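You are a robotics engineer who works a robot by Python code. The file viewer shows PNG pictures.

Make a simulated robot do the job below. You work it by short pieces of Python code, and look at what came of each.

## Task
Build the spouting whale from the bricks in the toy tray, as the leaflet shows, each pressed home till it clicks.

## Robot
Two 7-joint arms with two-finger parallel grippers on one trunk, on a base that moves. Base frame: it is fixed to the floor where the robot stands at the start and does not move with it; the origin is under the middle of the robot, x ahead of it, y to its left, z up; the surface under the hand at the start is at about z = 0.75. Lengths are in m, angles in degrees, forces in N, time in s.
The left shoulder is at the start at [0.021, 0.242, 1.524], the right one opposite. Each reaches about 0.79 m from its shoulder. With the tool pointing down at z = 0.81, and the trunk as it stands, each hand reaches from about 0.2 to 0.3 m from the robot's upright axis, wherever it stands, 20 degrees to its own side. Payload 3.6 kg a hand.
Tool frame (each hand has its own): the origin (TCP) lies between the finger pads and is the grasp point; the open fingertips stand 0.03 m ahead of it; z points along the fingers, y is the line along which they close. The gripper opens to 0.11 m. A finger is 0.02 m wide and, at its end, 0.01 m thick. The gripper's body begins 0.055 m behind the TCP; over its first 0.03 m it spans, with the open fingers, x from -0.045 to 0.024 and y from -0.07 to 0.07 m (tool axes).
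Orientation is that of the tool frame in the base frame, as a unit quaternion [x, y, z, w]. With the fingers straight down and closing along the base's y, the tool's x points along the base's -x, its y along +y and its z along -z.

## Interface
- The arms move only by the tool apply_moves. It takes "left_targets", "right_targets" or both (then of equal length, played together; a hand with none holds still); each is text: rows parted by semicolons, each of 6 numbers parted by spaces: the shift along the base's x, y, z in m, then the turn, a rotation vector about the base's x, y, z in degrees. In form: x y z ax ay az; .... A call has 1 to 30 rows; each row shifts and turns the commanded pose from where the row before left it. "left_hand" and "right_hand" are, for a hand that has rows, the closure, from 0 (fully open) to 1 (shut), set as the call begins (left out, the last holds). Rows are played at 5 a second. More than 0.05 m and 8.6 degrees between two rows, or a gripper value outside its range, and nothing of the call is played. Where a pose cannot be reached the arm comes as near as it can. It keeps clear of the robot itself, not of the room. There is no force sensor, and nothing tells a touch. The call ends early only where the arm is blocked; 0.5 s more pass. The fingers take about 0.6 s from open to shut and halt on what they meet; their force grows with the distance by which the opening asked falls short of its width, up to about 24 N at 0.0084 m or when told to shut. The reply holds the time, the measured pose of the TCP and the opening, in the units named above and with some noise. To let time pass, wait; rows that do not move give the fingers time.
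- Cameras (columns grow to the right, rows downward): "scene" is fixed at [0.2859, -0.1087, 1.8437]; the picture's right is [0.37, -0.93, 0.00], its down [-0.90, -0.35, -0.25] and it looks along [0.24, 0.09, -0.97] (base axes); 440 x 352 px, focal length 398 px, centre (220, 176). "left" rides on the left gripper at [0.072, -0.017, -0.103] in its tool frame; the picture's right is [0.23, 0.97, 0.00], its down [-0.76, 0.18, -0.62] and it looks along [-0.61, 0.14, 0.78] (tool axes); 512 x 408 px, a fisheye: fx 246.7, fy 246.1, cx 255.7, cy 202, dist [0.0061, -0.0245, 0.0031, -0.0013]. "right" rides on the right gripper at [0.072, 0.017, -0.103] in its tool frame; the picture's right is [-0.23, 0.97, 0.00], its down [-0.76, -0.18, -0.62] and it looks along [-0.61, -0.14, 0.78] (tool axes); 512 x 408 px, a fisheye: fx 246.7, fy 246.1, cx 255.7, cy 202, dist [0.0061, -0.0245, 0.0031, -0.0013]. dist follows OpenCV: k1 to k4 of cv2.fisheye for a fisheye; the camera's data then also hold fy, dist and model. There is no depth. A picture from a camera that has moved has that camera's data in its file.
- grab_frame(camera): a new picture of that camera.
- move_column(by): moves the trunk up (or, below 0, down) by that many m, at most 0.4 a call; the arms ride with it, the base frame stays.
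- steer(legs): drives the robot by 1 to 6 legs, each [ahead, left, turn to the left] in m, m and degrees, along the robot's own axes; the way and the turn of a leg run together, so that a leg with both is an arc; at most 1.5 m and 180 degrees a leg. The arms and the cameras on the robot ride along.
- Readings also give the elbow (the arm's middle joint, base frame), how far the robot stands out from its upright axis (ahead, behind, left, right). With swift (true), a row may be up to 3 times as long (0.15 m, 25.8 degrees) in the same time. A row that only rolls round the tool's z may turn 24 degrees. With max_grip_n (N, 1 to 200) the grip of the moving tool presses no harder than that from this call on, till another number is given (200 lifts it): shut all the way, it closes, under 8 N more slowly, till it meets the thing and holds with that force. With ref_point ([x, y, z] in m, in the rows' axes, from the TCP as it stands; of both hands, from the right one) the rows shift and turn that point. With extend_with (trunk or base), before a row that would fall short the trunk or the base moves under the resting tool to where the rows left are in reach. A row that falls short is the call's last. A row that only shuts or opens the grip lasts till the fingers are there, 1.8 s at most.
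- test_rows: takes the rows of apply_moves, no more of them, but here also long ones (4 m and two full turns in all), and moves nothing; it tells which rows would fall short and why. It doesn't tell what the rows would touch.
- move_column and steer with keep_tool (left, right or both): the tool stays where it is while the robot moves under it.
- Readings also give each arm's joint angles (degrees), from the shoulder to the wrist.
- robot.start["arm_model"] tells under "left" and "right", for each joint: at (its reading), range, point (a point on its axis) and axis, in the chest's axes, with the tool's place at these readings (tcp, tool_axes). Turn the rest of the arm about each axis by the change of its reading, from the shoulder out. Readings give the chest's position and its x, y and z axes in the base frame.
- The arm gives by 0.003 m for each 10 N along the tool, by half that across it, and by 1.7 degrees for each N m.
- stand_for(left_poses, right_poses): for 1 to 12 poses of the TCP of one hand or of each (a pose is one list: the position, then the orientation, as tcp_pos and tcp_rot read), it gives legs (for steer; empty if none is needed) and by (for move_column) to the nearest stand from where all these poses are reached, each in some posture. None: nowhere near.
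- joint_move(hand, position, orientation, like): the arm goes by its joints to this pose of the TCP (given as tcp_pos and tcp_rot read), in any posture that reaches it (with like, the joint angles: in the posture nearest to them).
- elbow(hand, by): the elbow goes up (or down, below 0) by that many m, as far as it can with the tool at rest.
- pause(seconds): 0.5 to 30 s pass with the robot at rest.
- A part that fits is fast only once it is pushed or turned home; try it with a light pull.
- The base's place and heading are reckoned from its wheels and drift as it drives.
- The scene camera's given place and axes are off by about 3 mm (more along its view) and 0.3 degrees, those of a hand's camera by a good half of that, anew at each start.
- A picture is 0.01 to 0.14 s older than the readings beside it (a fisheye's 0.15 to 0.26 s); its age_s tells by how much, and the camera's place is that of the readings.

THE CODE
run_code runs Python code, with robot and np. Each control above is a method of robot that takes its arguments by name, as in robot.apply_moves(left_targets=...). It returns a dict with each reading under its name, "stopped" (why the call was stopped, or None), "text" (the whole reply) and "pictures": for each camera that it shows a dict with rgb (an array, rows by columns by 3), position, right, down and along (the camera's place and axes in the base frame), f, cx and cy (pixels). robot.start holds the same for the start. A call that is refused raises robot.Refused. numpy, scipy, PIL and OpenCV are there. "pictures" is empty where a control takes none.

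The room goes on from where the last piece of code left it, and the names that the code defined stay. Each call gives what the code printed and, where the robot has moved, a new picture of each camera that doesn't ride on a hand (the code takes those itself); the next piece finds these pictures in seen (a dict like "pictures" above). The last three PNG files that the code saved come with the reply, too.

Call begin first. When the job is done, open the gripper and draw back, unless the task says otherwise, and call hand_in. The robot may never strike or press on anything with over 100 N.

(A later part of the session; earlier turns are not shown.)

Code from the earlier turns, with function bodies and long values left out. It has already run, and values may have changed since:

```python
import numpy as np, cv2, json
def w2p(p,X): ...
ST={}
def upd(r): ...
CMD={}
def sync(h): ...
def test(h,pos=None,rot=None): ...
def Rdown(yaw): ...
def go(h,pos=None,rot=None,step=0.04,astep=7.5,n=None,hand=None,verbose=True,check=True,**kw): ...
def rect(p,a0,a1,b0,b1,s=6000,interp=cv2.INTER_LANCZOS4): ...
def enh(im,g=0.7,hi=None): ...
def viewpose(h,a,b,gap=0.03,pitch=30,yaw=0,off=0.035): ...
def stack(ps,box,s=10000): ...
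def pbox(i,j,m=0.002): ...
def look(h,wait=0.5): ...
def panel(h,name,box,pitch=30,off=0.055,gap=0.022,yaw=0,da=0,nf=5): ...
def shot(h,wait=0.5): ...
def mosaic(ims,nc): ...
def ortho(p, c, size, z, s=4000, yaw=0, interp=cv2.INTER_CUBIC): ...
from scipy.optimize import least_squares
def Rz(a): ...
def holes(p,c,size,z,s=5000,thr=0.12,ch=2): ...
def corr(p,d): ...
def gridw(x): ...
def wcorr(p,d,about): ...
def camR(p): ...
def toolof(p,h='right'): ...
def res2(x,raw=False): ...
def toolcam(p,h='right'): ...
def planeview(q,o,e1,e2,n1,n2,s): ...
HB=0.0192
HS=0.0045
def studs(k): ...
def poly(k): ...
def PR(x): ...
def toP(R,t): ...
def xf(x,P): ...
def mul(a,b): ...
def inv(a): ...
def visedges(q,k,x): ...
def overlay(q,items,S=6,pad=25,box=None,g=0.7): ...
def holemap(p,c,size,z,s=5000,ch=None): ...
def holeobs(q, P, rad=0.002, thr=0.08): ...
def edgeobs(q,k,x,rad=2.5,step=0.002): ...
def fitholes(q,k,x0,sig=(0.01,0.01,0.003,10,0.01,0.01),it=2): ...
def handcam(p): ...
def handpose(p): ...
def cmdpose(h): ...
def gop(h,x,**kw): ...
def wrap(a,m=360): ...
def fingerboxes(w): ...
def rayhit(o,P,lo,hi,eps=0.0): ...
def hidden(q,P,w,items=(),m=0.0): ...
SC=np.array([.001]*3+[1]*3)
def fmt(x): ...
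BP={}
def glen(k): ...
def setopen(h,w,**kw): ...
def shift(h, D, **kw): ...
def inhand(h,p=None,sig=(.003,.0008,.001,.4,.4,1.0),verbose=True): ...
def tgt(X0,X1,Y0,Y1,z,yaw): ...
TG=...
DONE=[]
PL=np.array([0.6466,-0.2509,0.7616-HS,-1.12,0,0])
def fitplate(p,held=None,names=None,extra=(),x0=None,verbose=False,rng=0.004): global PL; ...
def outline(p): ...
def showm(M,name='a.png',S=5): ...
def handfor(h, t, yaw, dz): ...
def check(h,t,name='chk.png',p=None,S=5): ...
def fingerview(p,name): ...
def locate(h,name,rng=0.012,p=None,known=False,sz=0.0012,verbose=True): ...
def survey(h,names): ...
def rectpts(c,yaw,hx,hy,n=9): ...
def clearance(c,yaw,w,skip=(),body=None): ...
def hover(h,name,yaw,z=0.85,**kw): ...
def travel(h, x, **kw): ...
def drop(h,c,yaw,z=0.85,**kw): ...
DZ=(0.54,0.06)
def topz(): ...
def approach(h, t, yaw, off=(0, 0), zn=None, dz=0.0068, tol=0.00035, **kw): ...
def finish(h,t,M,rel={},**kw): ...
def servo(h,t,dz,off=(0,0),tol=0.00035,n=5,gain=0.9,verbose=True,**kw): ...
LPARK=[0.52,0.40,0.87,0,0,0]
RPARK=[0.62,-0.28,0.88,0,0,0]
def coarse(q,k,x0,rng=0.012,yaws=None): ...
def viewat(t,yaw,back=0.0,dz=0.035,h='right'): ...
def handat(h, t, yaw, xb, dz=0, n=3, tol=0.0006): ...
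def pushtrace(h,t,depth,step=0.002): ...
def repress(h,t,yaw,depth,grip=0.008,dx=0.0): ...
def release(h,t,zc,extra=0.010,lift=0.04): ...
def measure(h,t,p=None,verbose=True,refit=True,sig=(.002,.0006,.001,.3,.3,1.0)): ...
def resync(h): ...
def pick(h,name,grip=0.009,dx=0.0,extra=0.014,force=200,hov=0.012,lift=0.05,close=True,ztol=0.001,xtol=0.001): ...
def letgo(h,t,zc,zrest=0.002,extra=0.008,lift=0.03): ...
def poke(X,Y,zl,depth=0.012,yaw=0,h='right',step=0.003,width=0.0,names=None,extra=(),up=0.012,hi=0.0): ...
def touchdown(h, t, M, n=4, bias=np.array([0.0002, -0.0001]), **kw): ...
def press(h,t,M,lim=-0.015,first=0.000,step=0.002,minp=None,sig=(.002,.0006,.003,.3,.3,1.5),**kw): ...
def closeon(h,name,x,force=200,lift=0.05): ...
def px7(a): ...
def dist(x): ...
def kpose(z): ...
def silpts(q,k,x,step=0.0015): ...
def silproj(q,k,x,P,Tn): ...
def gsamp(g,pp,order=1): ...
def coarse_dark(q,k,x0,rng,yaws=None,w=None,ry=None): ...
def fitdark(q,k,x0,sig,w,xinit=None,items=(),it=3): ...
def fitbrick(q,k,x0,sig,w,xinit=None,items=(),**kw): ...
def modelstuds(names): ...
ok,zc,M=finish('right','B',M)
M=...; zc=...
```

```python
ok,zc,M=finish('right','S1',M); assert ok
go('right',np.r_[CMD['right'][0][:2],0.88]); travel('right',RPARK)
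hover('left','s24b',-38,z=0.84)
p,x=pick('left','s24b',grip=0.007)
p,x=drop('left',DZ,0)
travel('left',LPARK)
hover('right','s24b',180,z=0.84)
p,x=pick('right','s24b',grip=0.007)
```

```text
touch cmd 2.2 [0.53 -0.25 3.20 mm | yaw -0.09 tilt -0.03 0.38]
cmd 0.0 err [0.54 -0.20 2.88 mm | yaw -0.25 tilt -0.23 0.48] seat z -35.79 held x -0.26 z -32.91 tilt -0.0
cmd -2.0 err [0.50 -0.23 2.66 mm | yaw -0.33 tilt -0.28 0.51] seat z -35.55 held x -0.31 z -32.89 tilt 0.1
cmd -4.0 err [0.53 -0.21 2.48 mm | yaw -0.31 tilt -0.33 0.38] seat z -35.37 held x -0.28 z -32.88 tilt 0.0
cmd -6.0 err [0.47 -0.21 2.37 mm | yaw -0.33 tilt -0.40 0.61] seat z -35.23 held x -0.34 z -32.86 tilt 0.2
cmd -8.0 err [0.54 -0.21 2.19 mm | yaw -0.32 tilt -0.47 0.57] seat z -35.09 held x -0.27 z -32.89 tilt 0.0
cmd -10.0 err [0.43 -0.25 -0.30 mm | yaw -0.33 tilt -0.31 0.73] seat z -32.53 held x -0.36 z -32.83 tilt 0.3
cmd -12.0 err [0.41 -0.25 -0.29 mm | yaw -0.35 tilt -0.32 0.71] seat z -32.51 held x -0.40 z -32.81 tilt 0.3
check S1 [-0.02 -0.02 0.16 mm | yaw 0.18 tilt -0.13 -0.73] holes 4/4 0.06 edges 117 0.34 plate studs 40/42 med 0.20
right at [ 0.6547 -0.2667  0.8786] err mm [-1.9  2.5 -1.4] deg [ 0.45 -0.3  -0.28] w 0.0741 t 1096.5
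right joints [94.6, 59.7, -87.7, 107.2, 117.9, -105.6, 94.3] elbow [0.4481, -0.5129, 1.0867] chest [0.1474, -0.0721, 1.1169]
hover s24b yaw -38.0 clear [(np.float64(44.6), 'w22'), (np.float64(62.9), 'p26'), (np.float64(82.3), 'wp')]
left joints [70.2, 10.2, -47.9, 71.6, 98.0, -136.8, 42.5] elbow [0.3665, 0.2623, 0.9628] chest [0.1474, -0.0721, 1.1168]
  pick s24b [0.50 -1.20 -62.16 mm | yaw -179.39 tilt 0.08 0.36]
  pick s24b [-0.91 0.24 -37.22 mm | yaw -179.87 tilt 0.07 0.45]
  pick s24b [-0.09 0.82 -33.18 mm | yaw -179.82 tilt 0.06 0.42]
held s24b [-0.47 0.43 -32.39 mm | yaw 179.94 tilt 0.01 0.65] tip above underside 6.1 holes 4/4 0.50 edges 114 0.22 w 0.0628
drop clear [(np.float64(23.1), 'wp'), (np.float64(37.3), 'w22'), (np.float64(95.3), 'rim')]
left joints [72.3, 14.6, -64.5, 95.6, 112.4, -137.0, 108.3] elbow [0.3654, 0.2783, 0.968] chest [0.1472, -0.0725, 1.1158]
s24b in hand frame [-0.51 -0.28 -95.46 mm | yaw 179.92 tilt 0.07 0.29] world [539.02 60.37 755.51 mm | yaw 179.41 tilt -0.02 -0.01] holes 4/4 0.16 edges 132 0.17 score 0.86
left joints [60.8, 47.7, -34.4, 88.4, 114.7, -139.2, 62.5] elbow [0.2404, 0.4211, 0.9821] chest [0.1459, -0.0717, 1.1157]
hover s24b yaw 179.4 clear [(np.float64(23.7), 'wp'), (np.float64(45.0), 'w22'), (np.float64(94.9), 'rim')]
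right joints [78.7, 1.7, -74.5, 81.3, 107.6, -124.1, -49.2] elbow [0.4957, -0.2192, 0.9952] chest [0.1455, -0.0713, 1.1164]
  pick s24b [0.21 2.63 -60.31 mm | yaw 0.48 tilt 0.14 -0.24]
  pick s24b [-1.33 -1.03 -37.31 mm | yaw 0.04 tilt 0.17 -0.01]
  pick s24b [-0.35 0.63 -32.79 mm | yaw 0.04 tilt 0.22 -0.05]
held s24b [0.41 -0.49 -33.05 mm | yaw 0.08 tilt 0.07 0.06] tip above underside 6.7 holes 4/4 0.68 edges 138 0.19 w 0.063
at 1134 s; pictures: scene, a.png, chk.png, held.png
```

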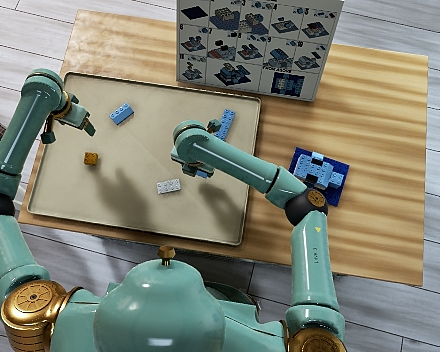

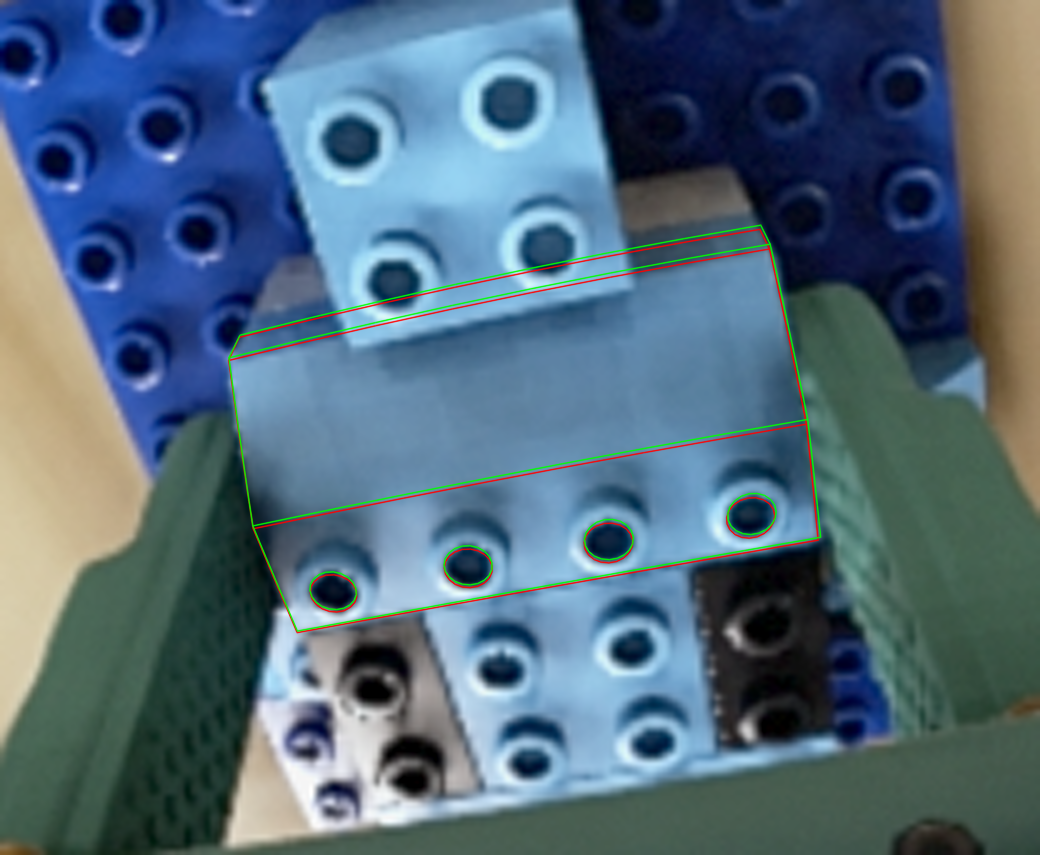

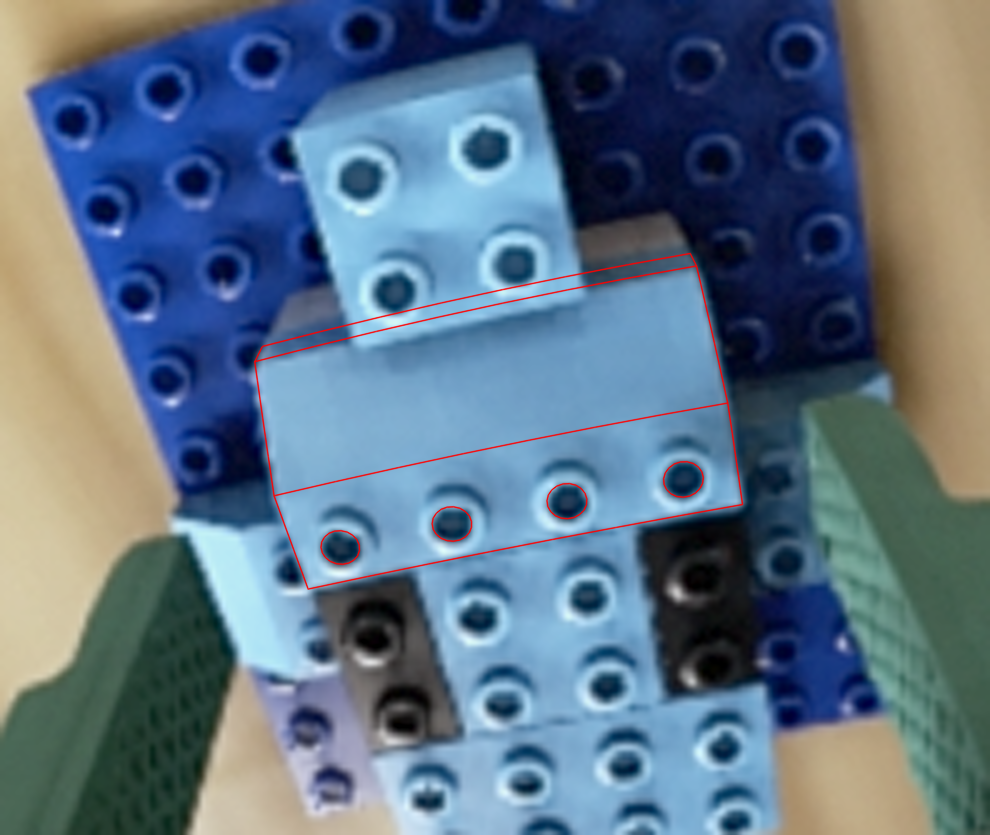

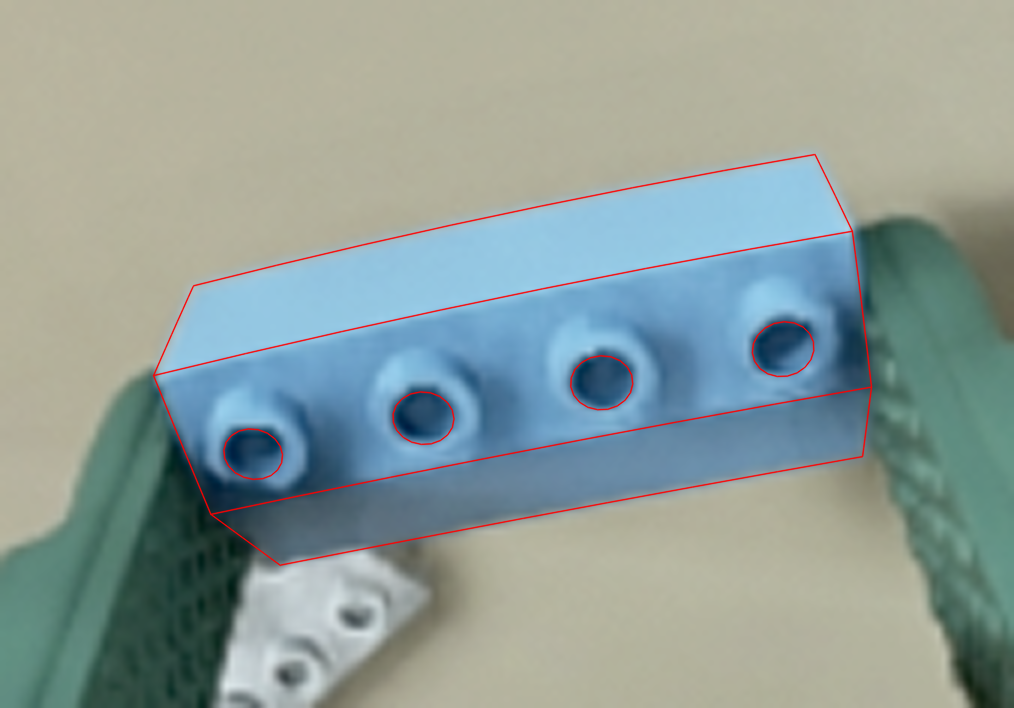

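```python
M=approach('right','S2',90)
e=M['e']; assert np.hypot(e[0]-0.0003,e[1])<0.0012
ok,zc,M=finish('right','S2',M)
```

```text
right joints [84.6, 44.2, -75.0, 95.0, 114.8, -113.6, 8.1] elbow [0.4891, -0.4438, 1.0478] chest [0.1458, -0.0716, 1.1163]
plate [655.28 -253.86 757.75 mm | yaw 1.27 tilt -0.18 0.15] plate studs 31/34 med 0.26 moved 1.5
S2 err [1.70 2.84 9.04 mm | yaw -0.45 tilt -0.22 -0.82] | in hand [0.49 -0.37 -32.90 mm | yaw 0.04 tilt 0.10 -0.38] plate studs 23/25 med 0.27
S2 err [0.17 1.24 6.61 mm | yaw 0.04 tilt -0.28 -0.28] | in hand [0.44 -0.36 -32.82 mm | yaw 0.05 tilt 0.11 -0.39] plate studs 21/24 med 0.18
S2 err [0.54 -0.09 7.05 mm | yaw 0.14 tilt 0.25 -0.08] | in hand [0.45 -0.34 -32.85 mm | yaw 0.10 tilt 0.14 -0.37] plate studs 20/24 med 0.25
touch cmd 2.2 [0.29 -0.12 3.39 mm | yaw -0.01 tilt 0.08 -0.25]
cmd 0.0 err [0.33 -0.18 3.04 mm | yaw -0.03 tilt 0.12 -0.21] seat z -35.87 held x 0.46 z -32.83 tilt -0.4
cmd -2.0 err [0.31 -0.13 2.92 mm | yaw -0.03 tilt -0.04 -0.19] seat z -35.70 held x 0.43 z -32.79 tilt -0.4
cmd -4.0 err [0.29 -0.13 2.74 mm | yaw -0.02 tilt -0.08 -0.18] seat z -35.52 held x 0.40 z -32.78 tilt -0.4
cmd -6.0 err [0.26 -0.18 2.56 mm | yaw -0.05 tilt -0.17 -0.20] seat z -35.33 held x 0.39 z -32.77 tilt -0.4
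cmd -8.0 err [0.28 -0.12 0.12 mm | yaw 0.01 tilt -0.05 -0.32] seat z -32.87 held x 0.44 z -32.75 tilt -0.5
cmd -10.0 err [0.32 -0.10 0.01 mm | yaw 0.05 tilt -0.04 -0.38] seat z -32.87 held x 0.48 z -32.86 tilt -0.4
cmd -12.0 err [0.30 -0.14 0.10 mm | yaw 0.04 tilt -0.14 -0.70] seat z -32.78 held x 0.49 z -32.68 tilt -0.7
check S2 [0.11 -0.11 0.21 mm | yaw -0.07 tilt -0.12 -0.29] holes 4/4 0.08 edges 170 0.20 plate studs 30/32 med 0.18
at 1153 s; pictures: scene, outline.png, a.png, chk.png
```

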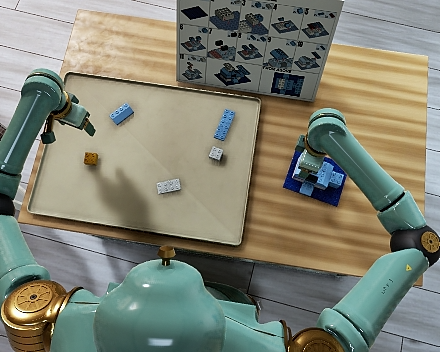

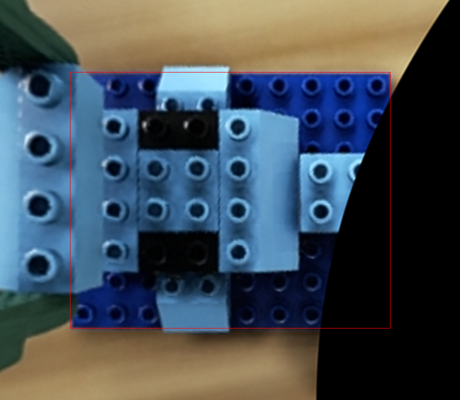

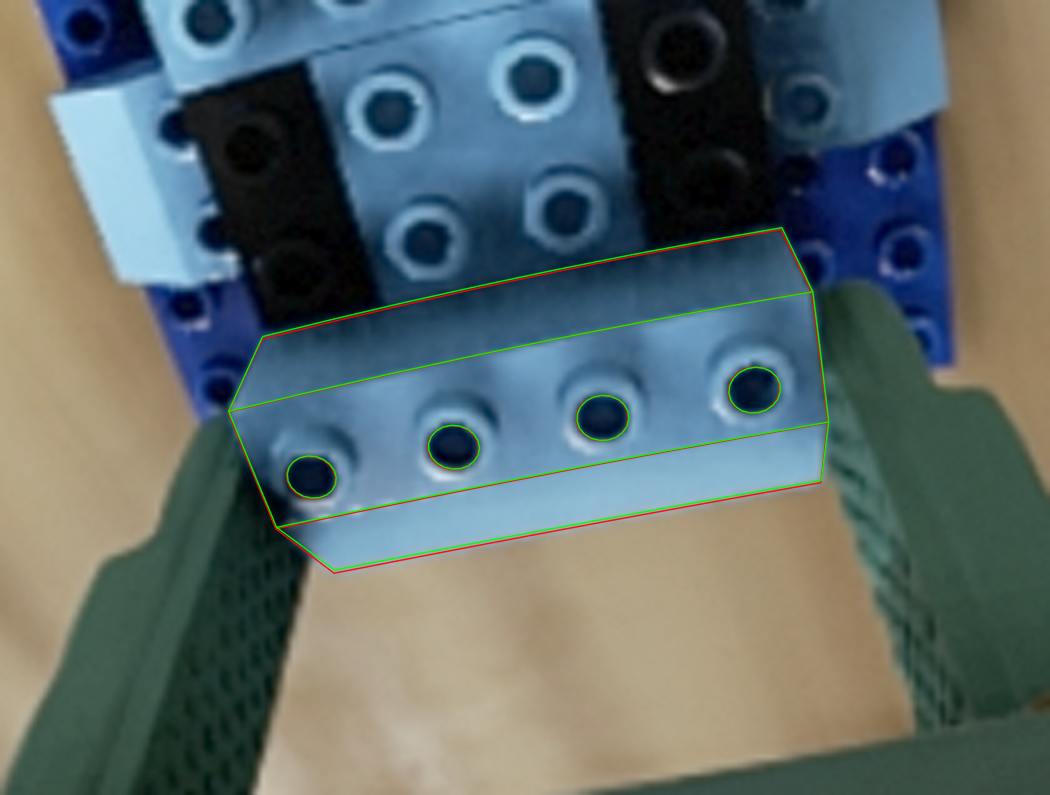

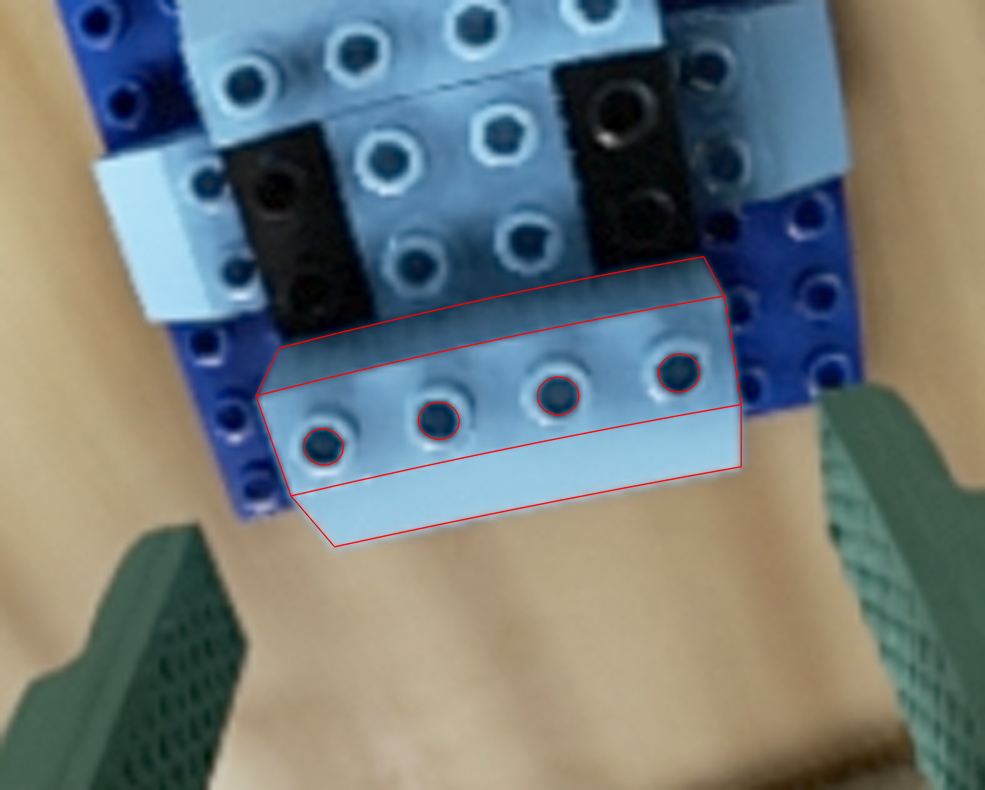

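```python
go('right',np.r_[CMD['right'][0][:2],0.89]); travel('right',[0.62,-0.28,0.89,0,0,0]); resync('right')
hover('left','s24a',62,z=0.84)
p,x=pick('left','s24a',grip=0.007)
p,x=drop('left',DZ,0)
travel('left',LPARK)
travel('right',[0.56,-0.08,0.89,0,0,0])
hover('right','s24a',0,z=0.84)
p,x=pick('right','s24a',grip=0.007)
assert abs(wrap(x[3]-180))<2 and abs(x[0])<0.002
M=approach('right','S3',90,off=(0,-0.0016),zn=HB+HS)
```

```text
right at [ 0.6559 -0.2064  0.8879] err mm [-1.3  0.3 -2.1] deg [-0.04  0.03 -0.37] w 0.0741 t 1153.2
right joints [96.2, 59.9, -88.0, 107.5, 119.7, -106.4, 94.3] elbow [0.4484, -0.5147, 1.0932] chest [0.1453, -0.0714, 1.1155]
resync [-1.9  3.3 -1.6]
hover s24a yaw 62.0 clear [(np.float64(61.8), 'rim'), (np.float64(88.5), 'y22'), (np.float64(147.3), 'rim')]
left joints [73.3, 28.0, -45.2, 62.0, 96.8, -126.2, 113.5] elbow [0.3356, 0.3525, 0.9896] chest [0.1459, -0.0728, 1.1165]
  pick s24a [-0.96 1.47 -61.16 mm | yaw -179.39 tilt -0.05 0.57]
  pick s24a [1.33 -0.21 -36.89 mm | yaw 179.80 tilt -0.03 0.46]
  pick s24a [-0.03 -0.09 -34.32 mm | yaw -179.77 tilt -0.15 0.45]
  pick s24a [-0.35 0.37 -33.67 mm | yaw 179.81 tilt -0.19 0.43]
held s24a [-0.34 0.46 -34.20 mm | yaw -179.90 tilt 0.00 0.50] tip above underside 7.9 holes 4/4 0.08 edges 117 0.17 w 0.0632
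drop clear [(np.float64(23.1), 'wp'), (np.float64(37.3), 'w22'), (np.float64(95.3), 'rim')]
left joints [71.1, 14.5, -63.3, 95.6, 112.8, -138.9, 109.0] elbow [0.3603, 0.282, 0.9604] chest [0.1467, -0.0719, 1.117]
s24a in hand frame [-0.27 -0.45 -94.33 mm | yaw -179.91 tilt -0.01 0.11] world [541.42 62.24 755.30 mm | yaw 179.97 tilt -0.01 -0.01] holes 4/4 0.08 edges 127 0.17 score 0.87
left joints [59.7, 46.9, -32.4, 87.8, 114.1, -140.8, 62.7] elbow [0.2401, 0.4234, 0.977] chest [0.146, -0.0713, 1.1163]
right joints [100.0, 29.8, -92.4, 105.7, 120.5, -105.9, 122.4] elbow [0.5219, -0.3657, 1.0986] chest [0.1461, -0.0712, 1.116]
hover s24a yaw -0.0 clear [(np.float64(25.6), 'wp'), (np.float64(42.2), 'w22'), (np.float64(96.2), 'rim')]
right joints [93.8, 3.0, -93.5, 80.1, 114.3, -102.6, 122.4] elbow [0.5182, -0.2245, 1.0659] chest [0.1457, -0.0713, 1.1168]
  pick s24a [-2.33 0.28 -64.27 mm | yaw -179.92 tilt 0.12 0.17]
  pick s24a [1.51 0.49 -36.35 mm | yaw 179.96 tilt 0.14 0.21]
  pick s24a [0.60 -1.04 -32.73 mm | yaw -179.98 tilt 0.15 0.17]
held s24a [0.80 -0.32 -33.23 mm | yaw -179.95 tilt -0.07 -0.27] tip above underside 6.9 holes 4/4 0.10 edges 122 0.20 w 0.0632
right joints [82.6, 48.8, -68.7, 97.0, 118.8, -120.1, 7.7] elbow [0.4748, -0.471, 1.046] chest [0.1466, -0.0716, 1.1159]
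plate [656.15 -253.13 757.45 mm | yaw 1.24 tilt -0.08 0.12] plate studs 33/35 med 0.15 moved 0.4
S3 err [-3.19 1.39 28.62 mm | yaw -0.56 tilt 0.24 -0.63] | in hand [0.78 -0.39 -33.23 mm | yaw 179.95 tilt 0.26 -0.50] plate studs 32/33 med 0.14
S3 err [-1.52 -0.44 28.57 mm | yaw -0.04 tilt 0.19 -0.10] | in hand [0.72 -0.36 -33.18 mm | yaw 179.94 tilt 0.30 -0.46] plate studs 31/33 med 0.19
S3 err [-1.15 0.34 7.06 mm | yaw -0.06 tilt 0.08 -0.09] | in hand [0.72 -0.36 -33.16 mm | yaw 179.91 tilt 0.25 -0.43] plate studs 33/35 med 0.16
S3 err [-0.16 0.14 7.39 mm | yaw -0.05 tilt -0.09 0.31] | in hand [0.77 -0.39 -33.18 mm | yaw 179.92 tilt 0.23 -0.54] plate studs 34/34 med 0.16
S3 err [0.12 -0.41 6.78 mm | yaw -0.05 tilt -0.08 0.35] | in hand [0.76 -0.38 -33.18 mm | yaw 179.94 tilt 0.23 -0.49] plate studs 33/34 med 0.17
at 1201 s; pictures: scene, held.png, outline.png, a.png
```

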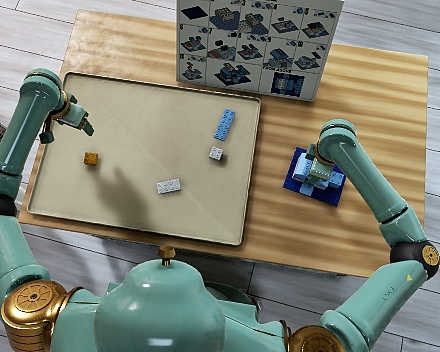

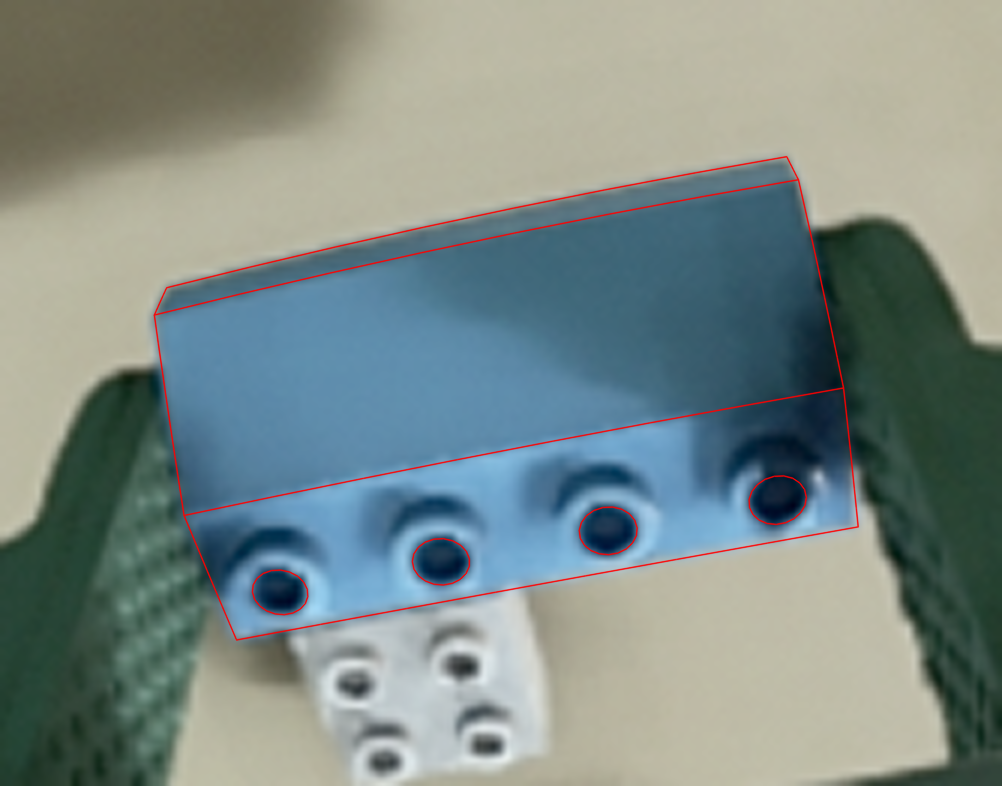

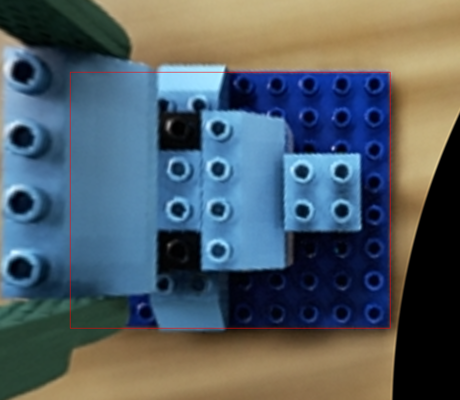

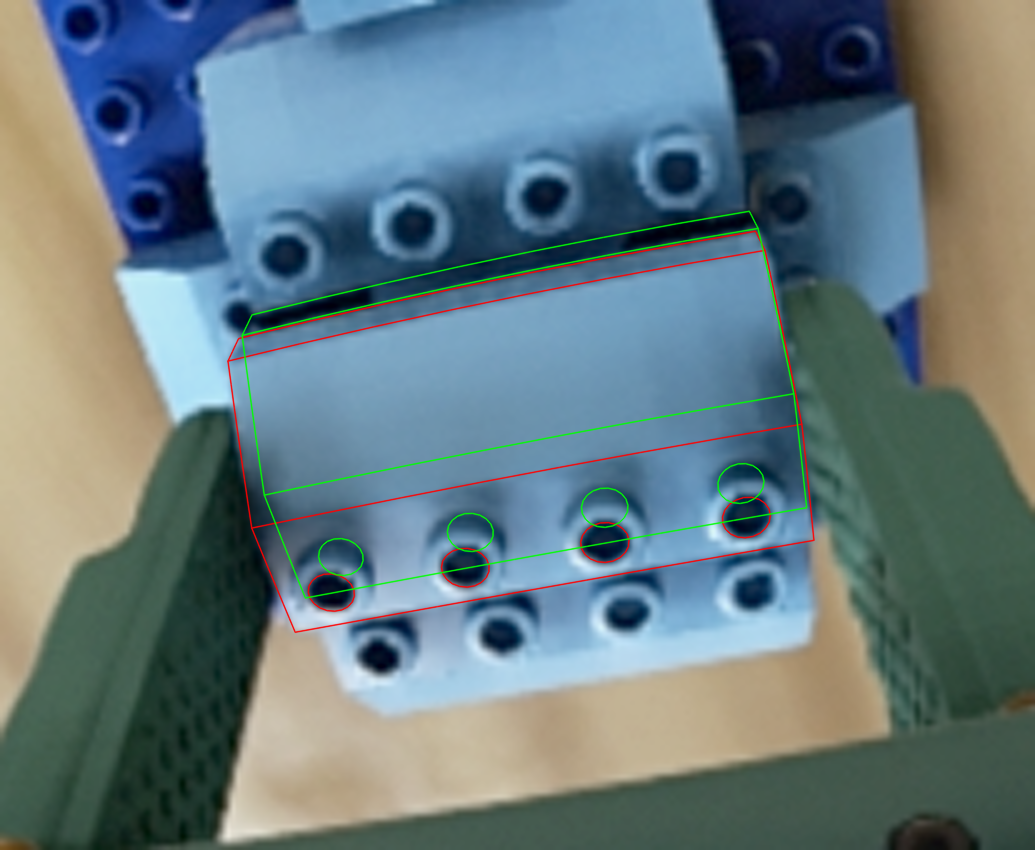

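```python
ok,zc,M=finish('right','S3',M); assert ok
go('right',np.r_[CMD['right'][0][:2],0.89]); travel('right',[0.60,-0.10,0.88,90,0,0])
r=upd(robot.move_column(by=-0.07,keep_tool='both')); print(ST['chest position'],ST['left_joint angles'],ST['right_joint angles']); sync('left'); sync('right')
print(test('right',[0.705,0.053,0.83],Rdown(91)),test('right',[0.705,0.053,0.78],Rdown(91)))
print(clearance(BP['p26'][:2]+[0,0.007],91,0.108,['p26']))
```

```text
touch cmd 2.2 [0.24 -0.64 3.22 mm | yaw -0.08 tilt -0.04 0.26]
plate [657.81 -255.08 757.97 mm | yaw 1.44 tilt -0.03 0.23] plate studs 33/33 med 0.16 moved 2.4
cmd 0.0 err [0.65 -0.16 2.25 mm | yaw -0.26 tilt -0.49 0.06] seat z -35.44 held x 0.73 z -33.18 tilt -0.4
cmd -2.0 err [0.67 -0.13 2.23 mm | yaw -0.24 tilt -0.56 -0.03] seat z -35.43 held x 0.76 z -33.20 tilt -0.5
cmd -4.0 err [0.70 -0.15 2.15 mm | yaw -0.24 tilt -0.66 -0.15] seat z -35.31 held x 0.77 z -33.16 tilt -0.6
cmd -6.0 err [0.70 -0.13 1.85 mm | yaw -0.22 tilt -0.71 0.05] seat z -35.08 held x 0.76 z -33.23 tilt -0.4
cmd -8.0 err [0.93 -0.18 -0.36 mm | yaw -0.22 tilt -0.82 -1.09] seat z -32.75 held x 1.02 z -33.11 tilt -1.5
cmd -10.0 err [0.90 -0.16 -0.43 mm | yaw -0.23 tilt -0.77 -1.18] seat z -32.66 held x 1.02 z -33.09 tilt -1.5
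cmd -12.0 err [1.00 -0.21 -0.77 mm | yaw -0.35 tilt -0.71 -1.37] seat z -32.18 held x 1.06 z -32.95 tilt -1.6
cmd -14.0 err [0.98 -0.21 -0.81 mm | yaw -0.39 tilt -0.63 -1.65] seat z -31.92 held x 1.06 z -32.73 tilt -1.9
LIMIT
Traceback (most recent call last):
  File "code97", line 2, in <module>
    ok,zc,M=finish('right','S3',M); assert ok
                                           ^^
AssertionError
at 1210 s; pictures: scene, a.png
```

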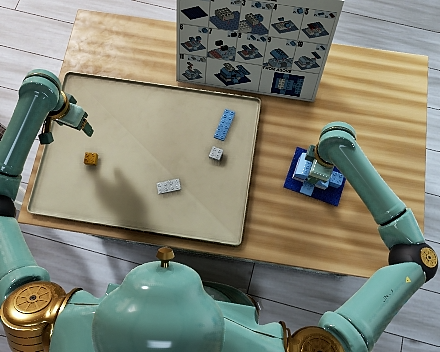

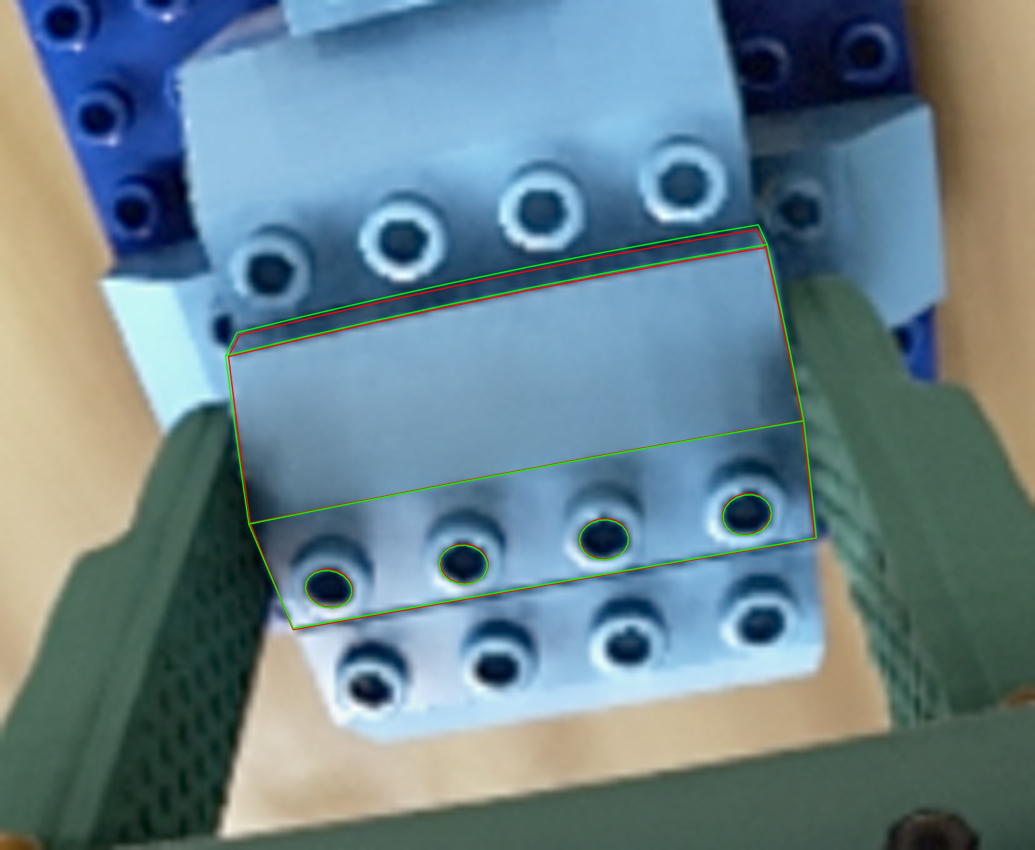

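```python
release('right','S3',zc+0.001); e=check('right','S3'); DONE.append('S3')
poke(3.72,4,10,depth=0.011,yaw=90)
poke(2.28,4,10,depth=0.011,yaw=90)
poke(5.78,4,7,depth=0.010,yaw=90,up=0.03)
```

```text
check S3 [0.05 0.05 -0.44 mm | yaw 0.07 tilt -0.09 -0.64] holes 4/4 0.11 edges 131 0.37 plate studs 39/40 med 0.20
poke 3.72 4 tip over seated stud top (cmd:mm) -1:-0.05 -4:-0.09 -7:-0.16 -10:-0.18 -11:-0.21 | back at -3: -0.07 xy [ 0.1 -0.7]
poke 2.28 4 tip over seated stud top (cmd:mm) -1:0.10 -4:0.06 -7:0.03 -10:0.09 -11:0.05 | back at -3: 0.12 xy [ 0.2 -0.6]
poke 5.78 4 tip over seated stud top (cmd:mm) -1:-0.01 -4:-0.06 -7:-0.12 -10:-0.13 | back at -3: 0.01 xy [0.6 0.3]
at 1247 s; pictures: scene, chk.png
```

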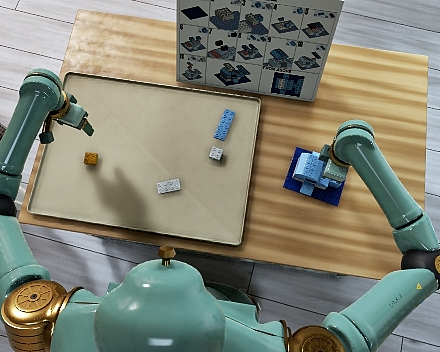

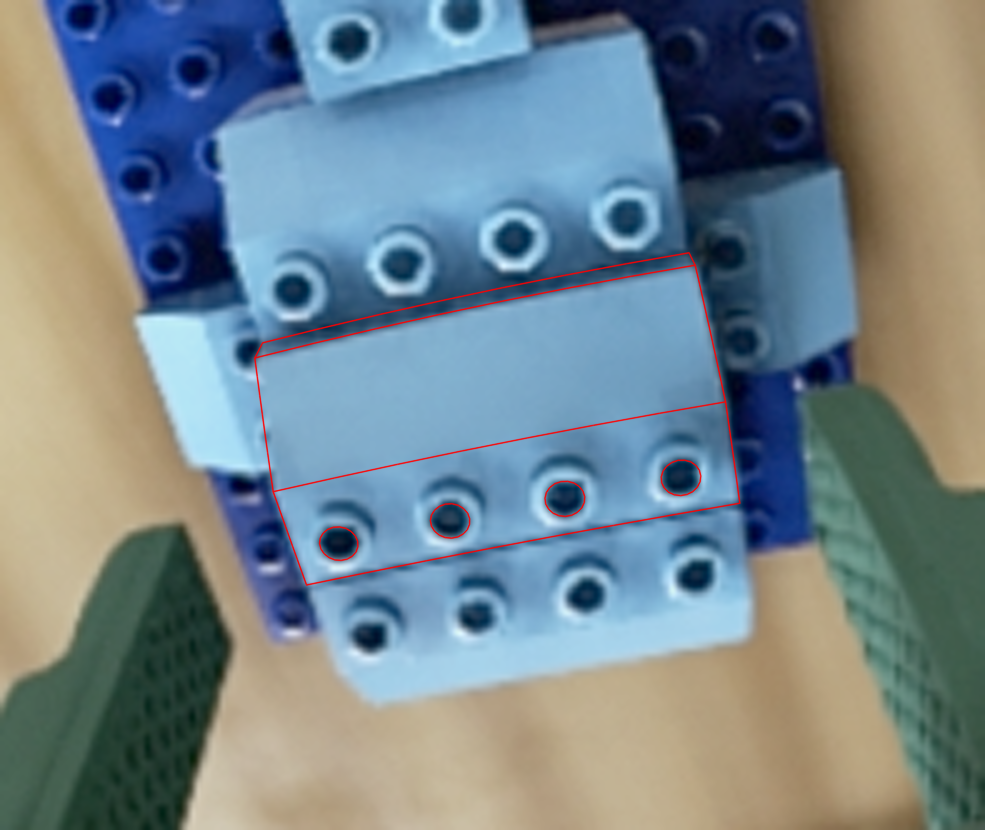

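```python
go('right',np.r_[CMD['right'][0][:2],0.89]); travel('right',[0.60,-0.10,0.88,90,0,0])
r=upd(robot.move_column(by=-0.07,keep_tool='both')); print(ST['chest position'],ST['left_joint angles'],ST['right_joint angles']); sync('left'); sync('right')
print(test('right',[0.705,0.053,0.83],Rdown(91)),test('right',[0.705,0.053,0.78],Rdown(91)))
print(clearance(BP['p26'][:2]+[0,0.007],91,0.108,['p26']))
```

```text
right at [ 0.6567 -0.2675  0.8891] err mm [-2.5 -2.6 -0.9] deg [-0.21 -0.2  -0.56] w 0.0 t 1247.3
right joints [85.7, 30.8, -75.6, 99.6, 117.7, -120.8, 30.5] elbow [0.5096, -0.3747, 1.0392] chest [0.146, -0.0721, 1.1172]
[0.1736, -0.0654, 1.0493] [74.1, 56.0, -39.9, 96.6, 132.7, -147.0, 75.9] [100.4, 33.3, -76.4, 107.1, 131.4, -125.8, 40.2]
every row is in reach every row is in reach
[(np.float64(15.5), 'w22'), (np.float64(25.4), 'rim'), (np.float64(74.1), 'rim')]
at 1250 s; pictures: scene
```

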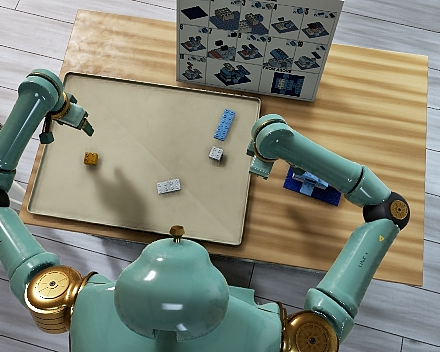

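```python
setopen('right',0.11)
hover('right','p26',91,z=0.83)
p,x=locate('right','p26',0.006,known=True)
p,x=pick('right','p26',grip=0.0035,dx=-0.007,ztol=0.0004)
```

```text
hover p26 yaw 91.1 clear [(np.float64(14.4), 'w22'), (np.float64(26.0), 'rim'), (np.float64(67.2), 'rim')]
right joints [96.9, -3.3, -69.6, 46.3, 109.5, -120.9, 9.2] elbow [0.536, -0.1847, 0.9923] chest [0.1756, -0.0646, 1.0458]
p26 in hand frame [0.05 0.36 -73.26 mm | yaw -0.43 tilt -0.22 -0.17] world [705.16 46.09 754.84 mm | yaw 90.78 tilt -0.02 -0.00] holes 12/12 0.07 edges 121 0.16 score 0.86
  pick p26 [-6.92 1.04 -46.38 mm | yaw -0.39 tilt -0.20 -0.04]
  pick p26 [-6.66 0.03 -34.32 mm | yaw 0.07 tilt -0.22 -0.10]
  pick p26 [-6.34 -0.34 -30.60 mm | yaw 0.01 tilt -0.33 -0.05]
  pick p26 [-6.73 0.21 -29.84 mm | yaw 0.03 tilt -0.21 -0.09]
held p26 [-7.40 -0.40 -29.72 mm | yaw 0.05 tilt -0.00 -0.22] tip above underside 3.4 holes 12/12 0.12 edges 149 0.29 w 0.095
at 1263 s; pictures: scene, held.png
```

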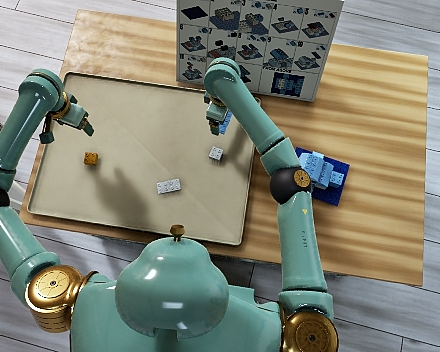

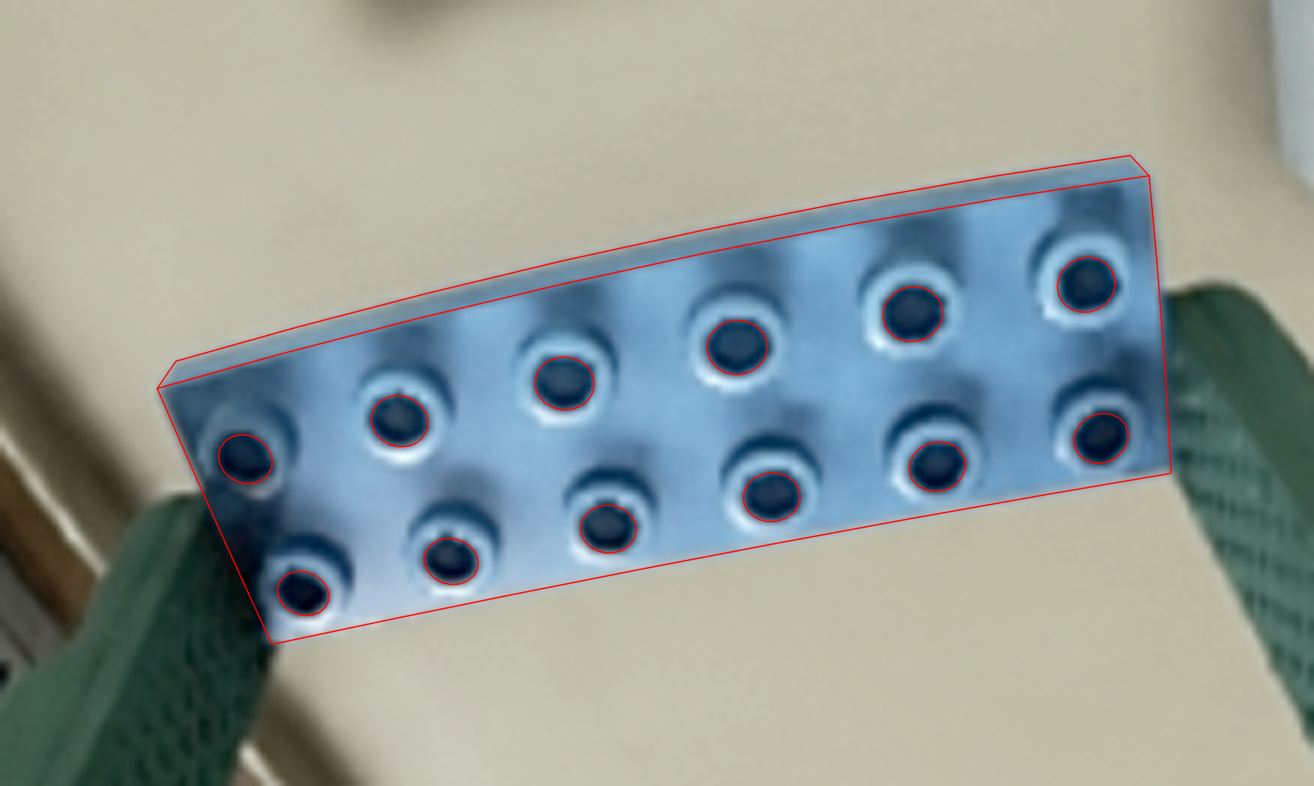

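```python
M=approach('right','TP',90)
```

```text
right joints [90.2, 60.9, -61.5, 104.1, 133.9, -132.6, 10.2] elbow [0.471, -0.5137, 0.9995] chest [0.1757, -0.0639, 1.0456]
plate [657.29 -254.54 758.08 mm | yaw 1.75 tilt 0.20 0.12] plate studs 21/22 med 0.12 moved 1.3
TP err [-0.31 0.11 8.93 mm | yaw 0.16 tilt 0.24 -0.68] | in hand [-7.39 -0.42 -29.58 mm | yaw 0.17 tilt 0.11 -0.51] plate studs 13/15 med 0.19
TP err [-0.77 -1.05 7.11 mm | yaw 0.13 tilt 0.12 -0.03] | in hand [-7.41 -0.44 -29.56 mm | yaw 0.14 tilt 0.05 -0.40] plate studs 15/15 med 0.11
TP err [-0.11 -0.44 6.57 mm | yaw 0.12 tilt 0.14 -0.07] | in hand [-7.40 -0.44 -29.57 mm | yaw 0.15 tilt 0.08 -0.42] plate studs 15/15 med 0.17
TP err [-0.30 -0.43 7.20 mm | yaw 0.15 tilt -0.43 0.15] | in hand [-7.44 -0.44 -29.54 mm | yaw 0.14 tilt 0.08 -0.35] plate studs 15/15 med 0.15
TP err [0.65 -0.16 6.94 mm | yaw -0.20 tilt 0.13 -0.09] | in hand [-7.40 -0.42 -29.59 mm | yaw 0.16 tilt 0.12 -0.47] plate studs 15/15 med 0.16
at 1272 s; pictures: scene, outline.png, a.png
```

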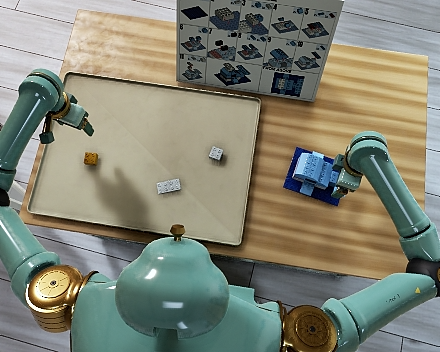

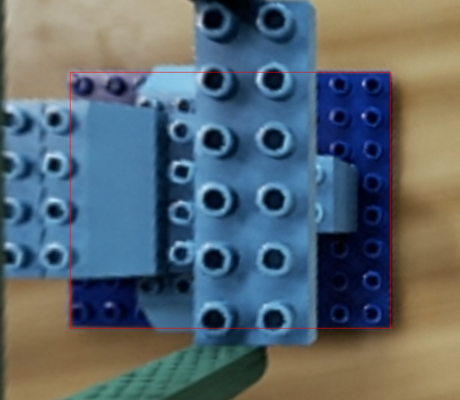

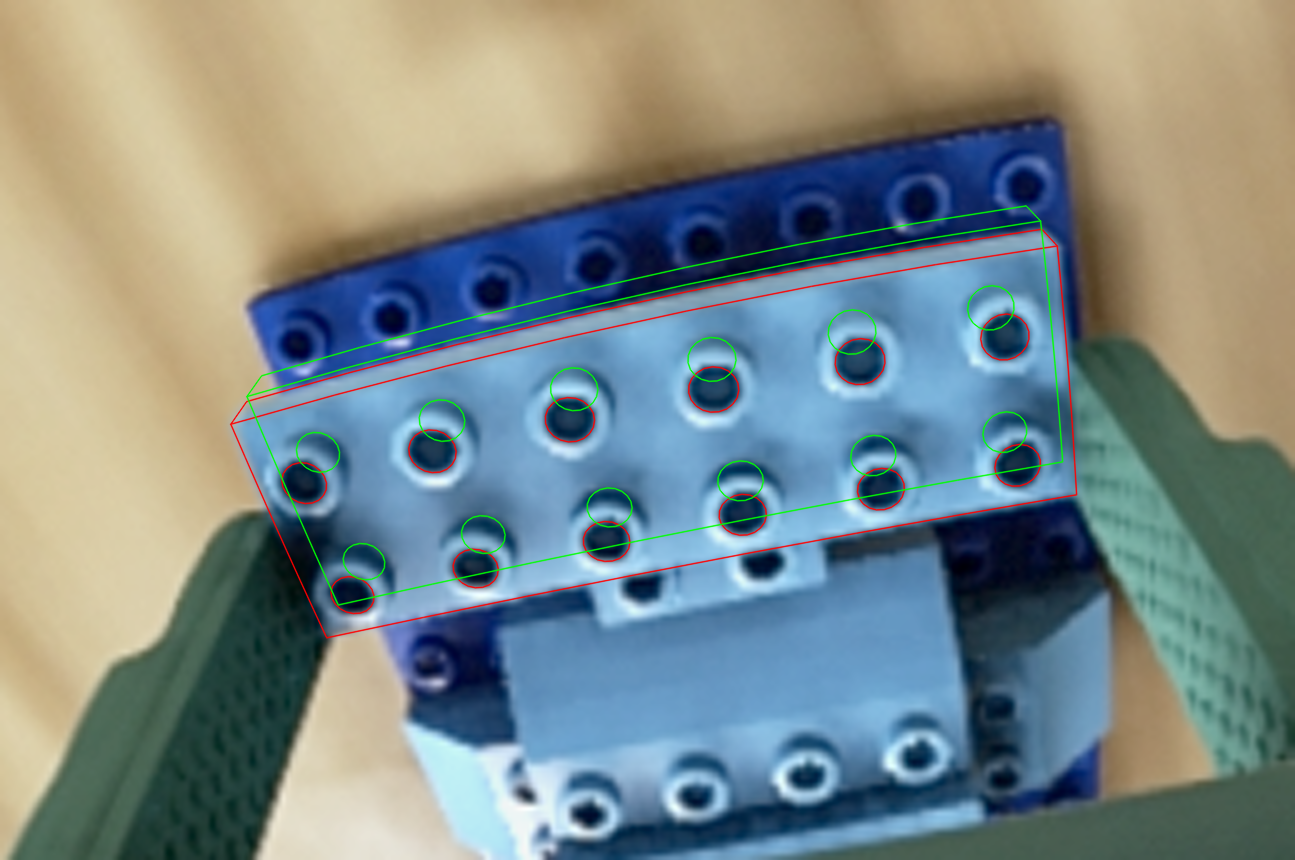

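```python
ok,zc,M=press('right','TP',M,lim=-0.009,minp=-0.006,step=0.0015)
```

```text
touch cmd 2.2 [0.41 0.08 2.94 mm | yaw -0.22 tilt 0.07 0.33]
cmd 0.0 err [0.37 0.03 2.16 mm | yaw -0.14 tilt 0.06 0.13] seat z -31.80 held x -7.35 z -29.63 tilt -0.5
Traceback (most recent call last):
  File "code102", line 2, in <module>
    ok,zc,M=press('right','TP',M,lim=-0.009,minp=-0.006,step=0.0015)
            ~~~~~^^^^^^^^^^^^^^^^^^^^^^^^^^^^^^^^^^^^^^^^^^^^^^^^^^^
  File "code72", line 18, in press
    M=measure(h,t,sig=sig,verbose=False,**kw); e=M['e']; hist.append(M['g'][2])
  File "code59", line 4, in measure
    xpl,info=fitplate(p,(k,xb))
             ~~~~~~~~^^^^^^^^^^
  File "code36", line 31, in fitplate
    if n<8 or n<0.5*vis.sum(): raise RuntimeError('bad plate fit '+info)
                               ^^^^^^^^^^^^^^^^^^^^^^^^^^^^^^^^^^^^^^^^^
RuntimeError: bad plate fit plate studs 7/7 med 0.16
at 1275 s; pictures: scene
```

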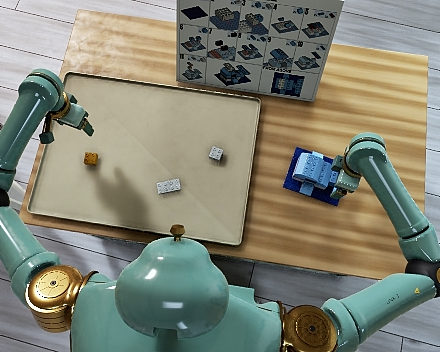

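```python
def fitplate(p,held=None,names=None,extra=(),x0=None,verbose=False,rng=0.004):
    global PL
    names=DONE if names is None else names
    q=handcam(p); Hp=handpose(p); x0=mul(inv(Hp),PL) if x0 is None else x0; x=x0.copy(); P,own=modelstuds(names)
    for it,rad in enumerate((rng,0.002,0.0012)):
        items=[(TG[n][0],mul(x,TG[n][1])) for n in list(names)+list(extra)]+([held] if held else [])
        W=xf(x,P); vis=~hidden(q,W,p['w'],items,0.003)
        if vis.sum()<14: vis=~hidden(q,W,p['w'],items,0.0018)
        uv,ok,val=holeobs(q,W[vis],rad=rad,thr=0.15); Pv=P[vis][ok]; uv=uv[ok]
        def g(y):
            r=((w2p(q,xf(y,Pv))-uv)/(1.0 if it==0 else 0.2)).ravel(); return np.r_[np.sign(r)*np.sqrt(2*np.log1p(r*r/2)),(y-x0)/[.005,.005,.001,3,.25,.25]]
        x=least_squares(g,x,x_scale=SC).x
    e=np.linalg.norm(w2p(q,xf(x,Pv))-uv,axis=1); n=int((e<0.6).sum())
    info='plate studs %d/%d med %.2f'%(n,vis.sum(),np.median(e))
    if n<6 or n<0.5*vis.sum(): raise RuntimeError('bad plate fit '+info)
    w=mul(Hp,x); moved=np.linalg.norm(w[:2]-PL[:2])
    if verbose or moved>0.002: print('plate',fmt(w),info,'moved %.1f'%(moved*1e3))
    PL=np.r_[w[:2],PL[2],w[3],0,0]
    return x,info
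M['zc']=-0.0015
ok,zc,M=press('right','TP',M,lim=-0.009,minp=-0.006,step=0.0015,first=-0.0015)
```

```text
cmd -1.5 err [0.17 -0.00 -0.10 mm | yaw -0.13 tilt 0.15 0.15] seat z -29.48 held x -7.40 z -29.58 tilt -0.4
cmd -3.0 err [0.15 -0.03 -0.12 mm | yaw -0.13 tilt 0.11 0.07] seat z -29.47 held x -7.40 z -29.59 tilt -0.5
cmd -4.5 err [0.14 0.01 -0.07 mm | yaw -0.17 tilt 0.06 0.04] seat z -29.52 held x -7.40 z -29.59 tilt -0.5
cmd -6.0 err [0.20 -0.01 -0.13 mm | yaw -0.17 tilt 0.06 0.10] seat z -29.47 held x -7.39 z -29.60 tilt -0.5
at 1279 s; pictures: scene, a.png
```

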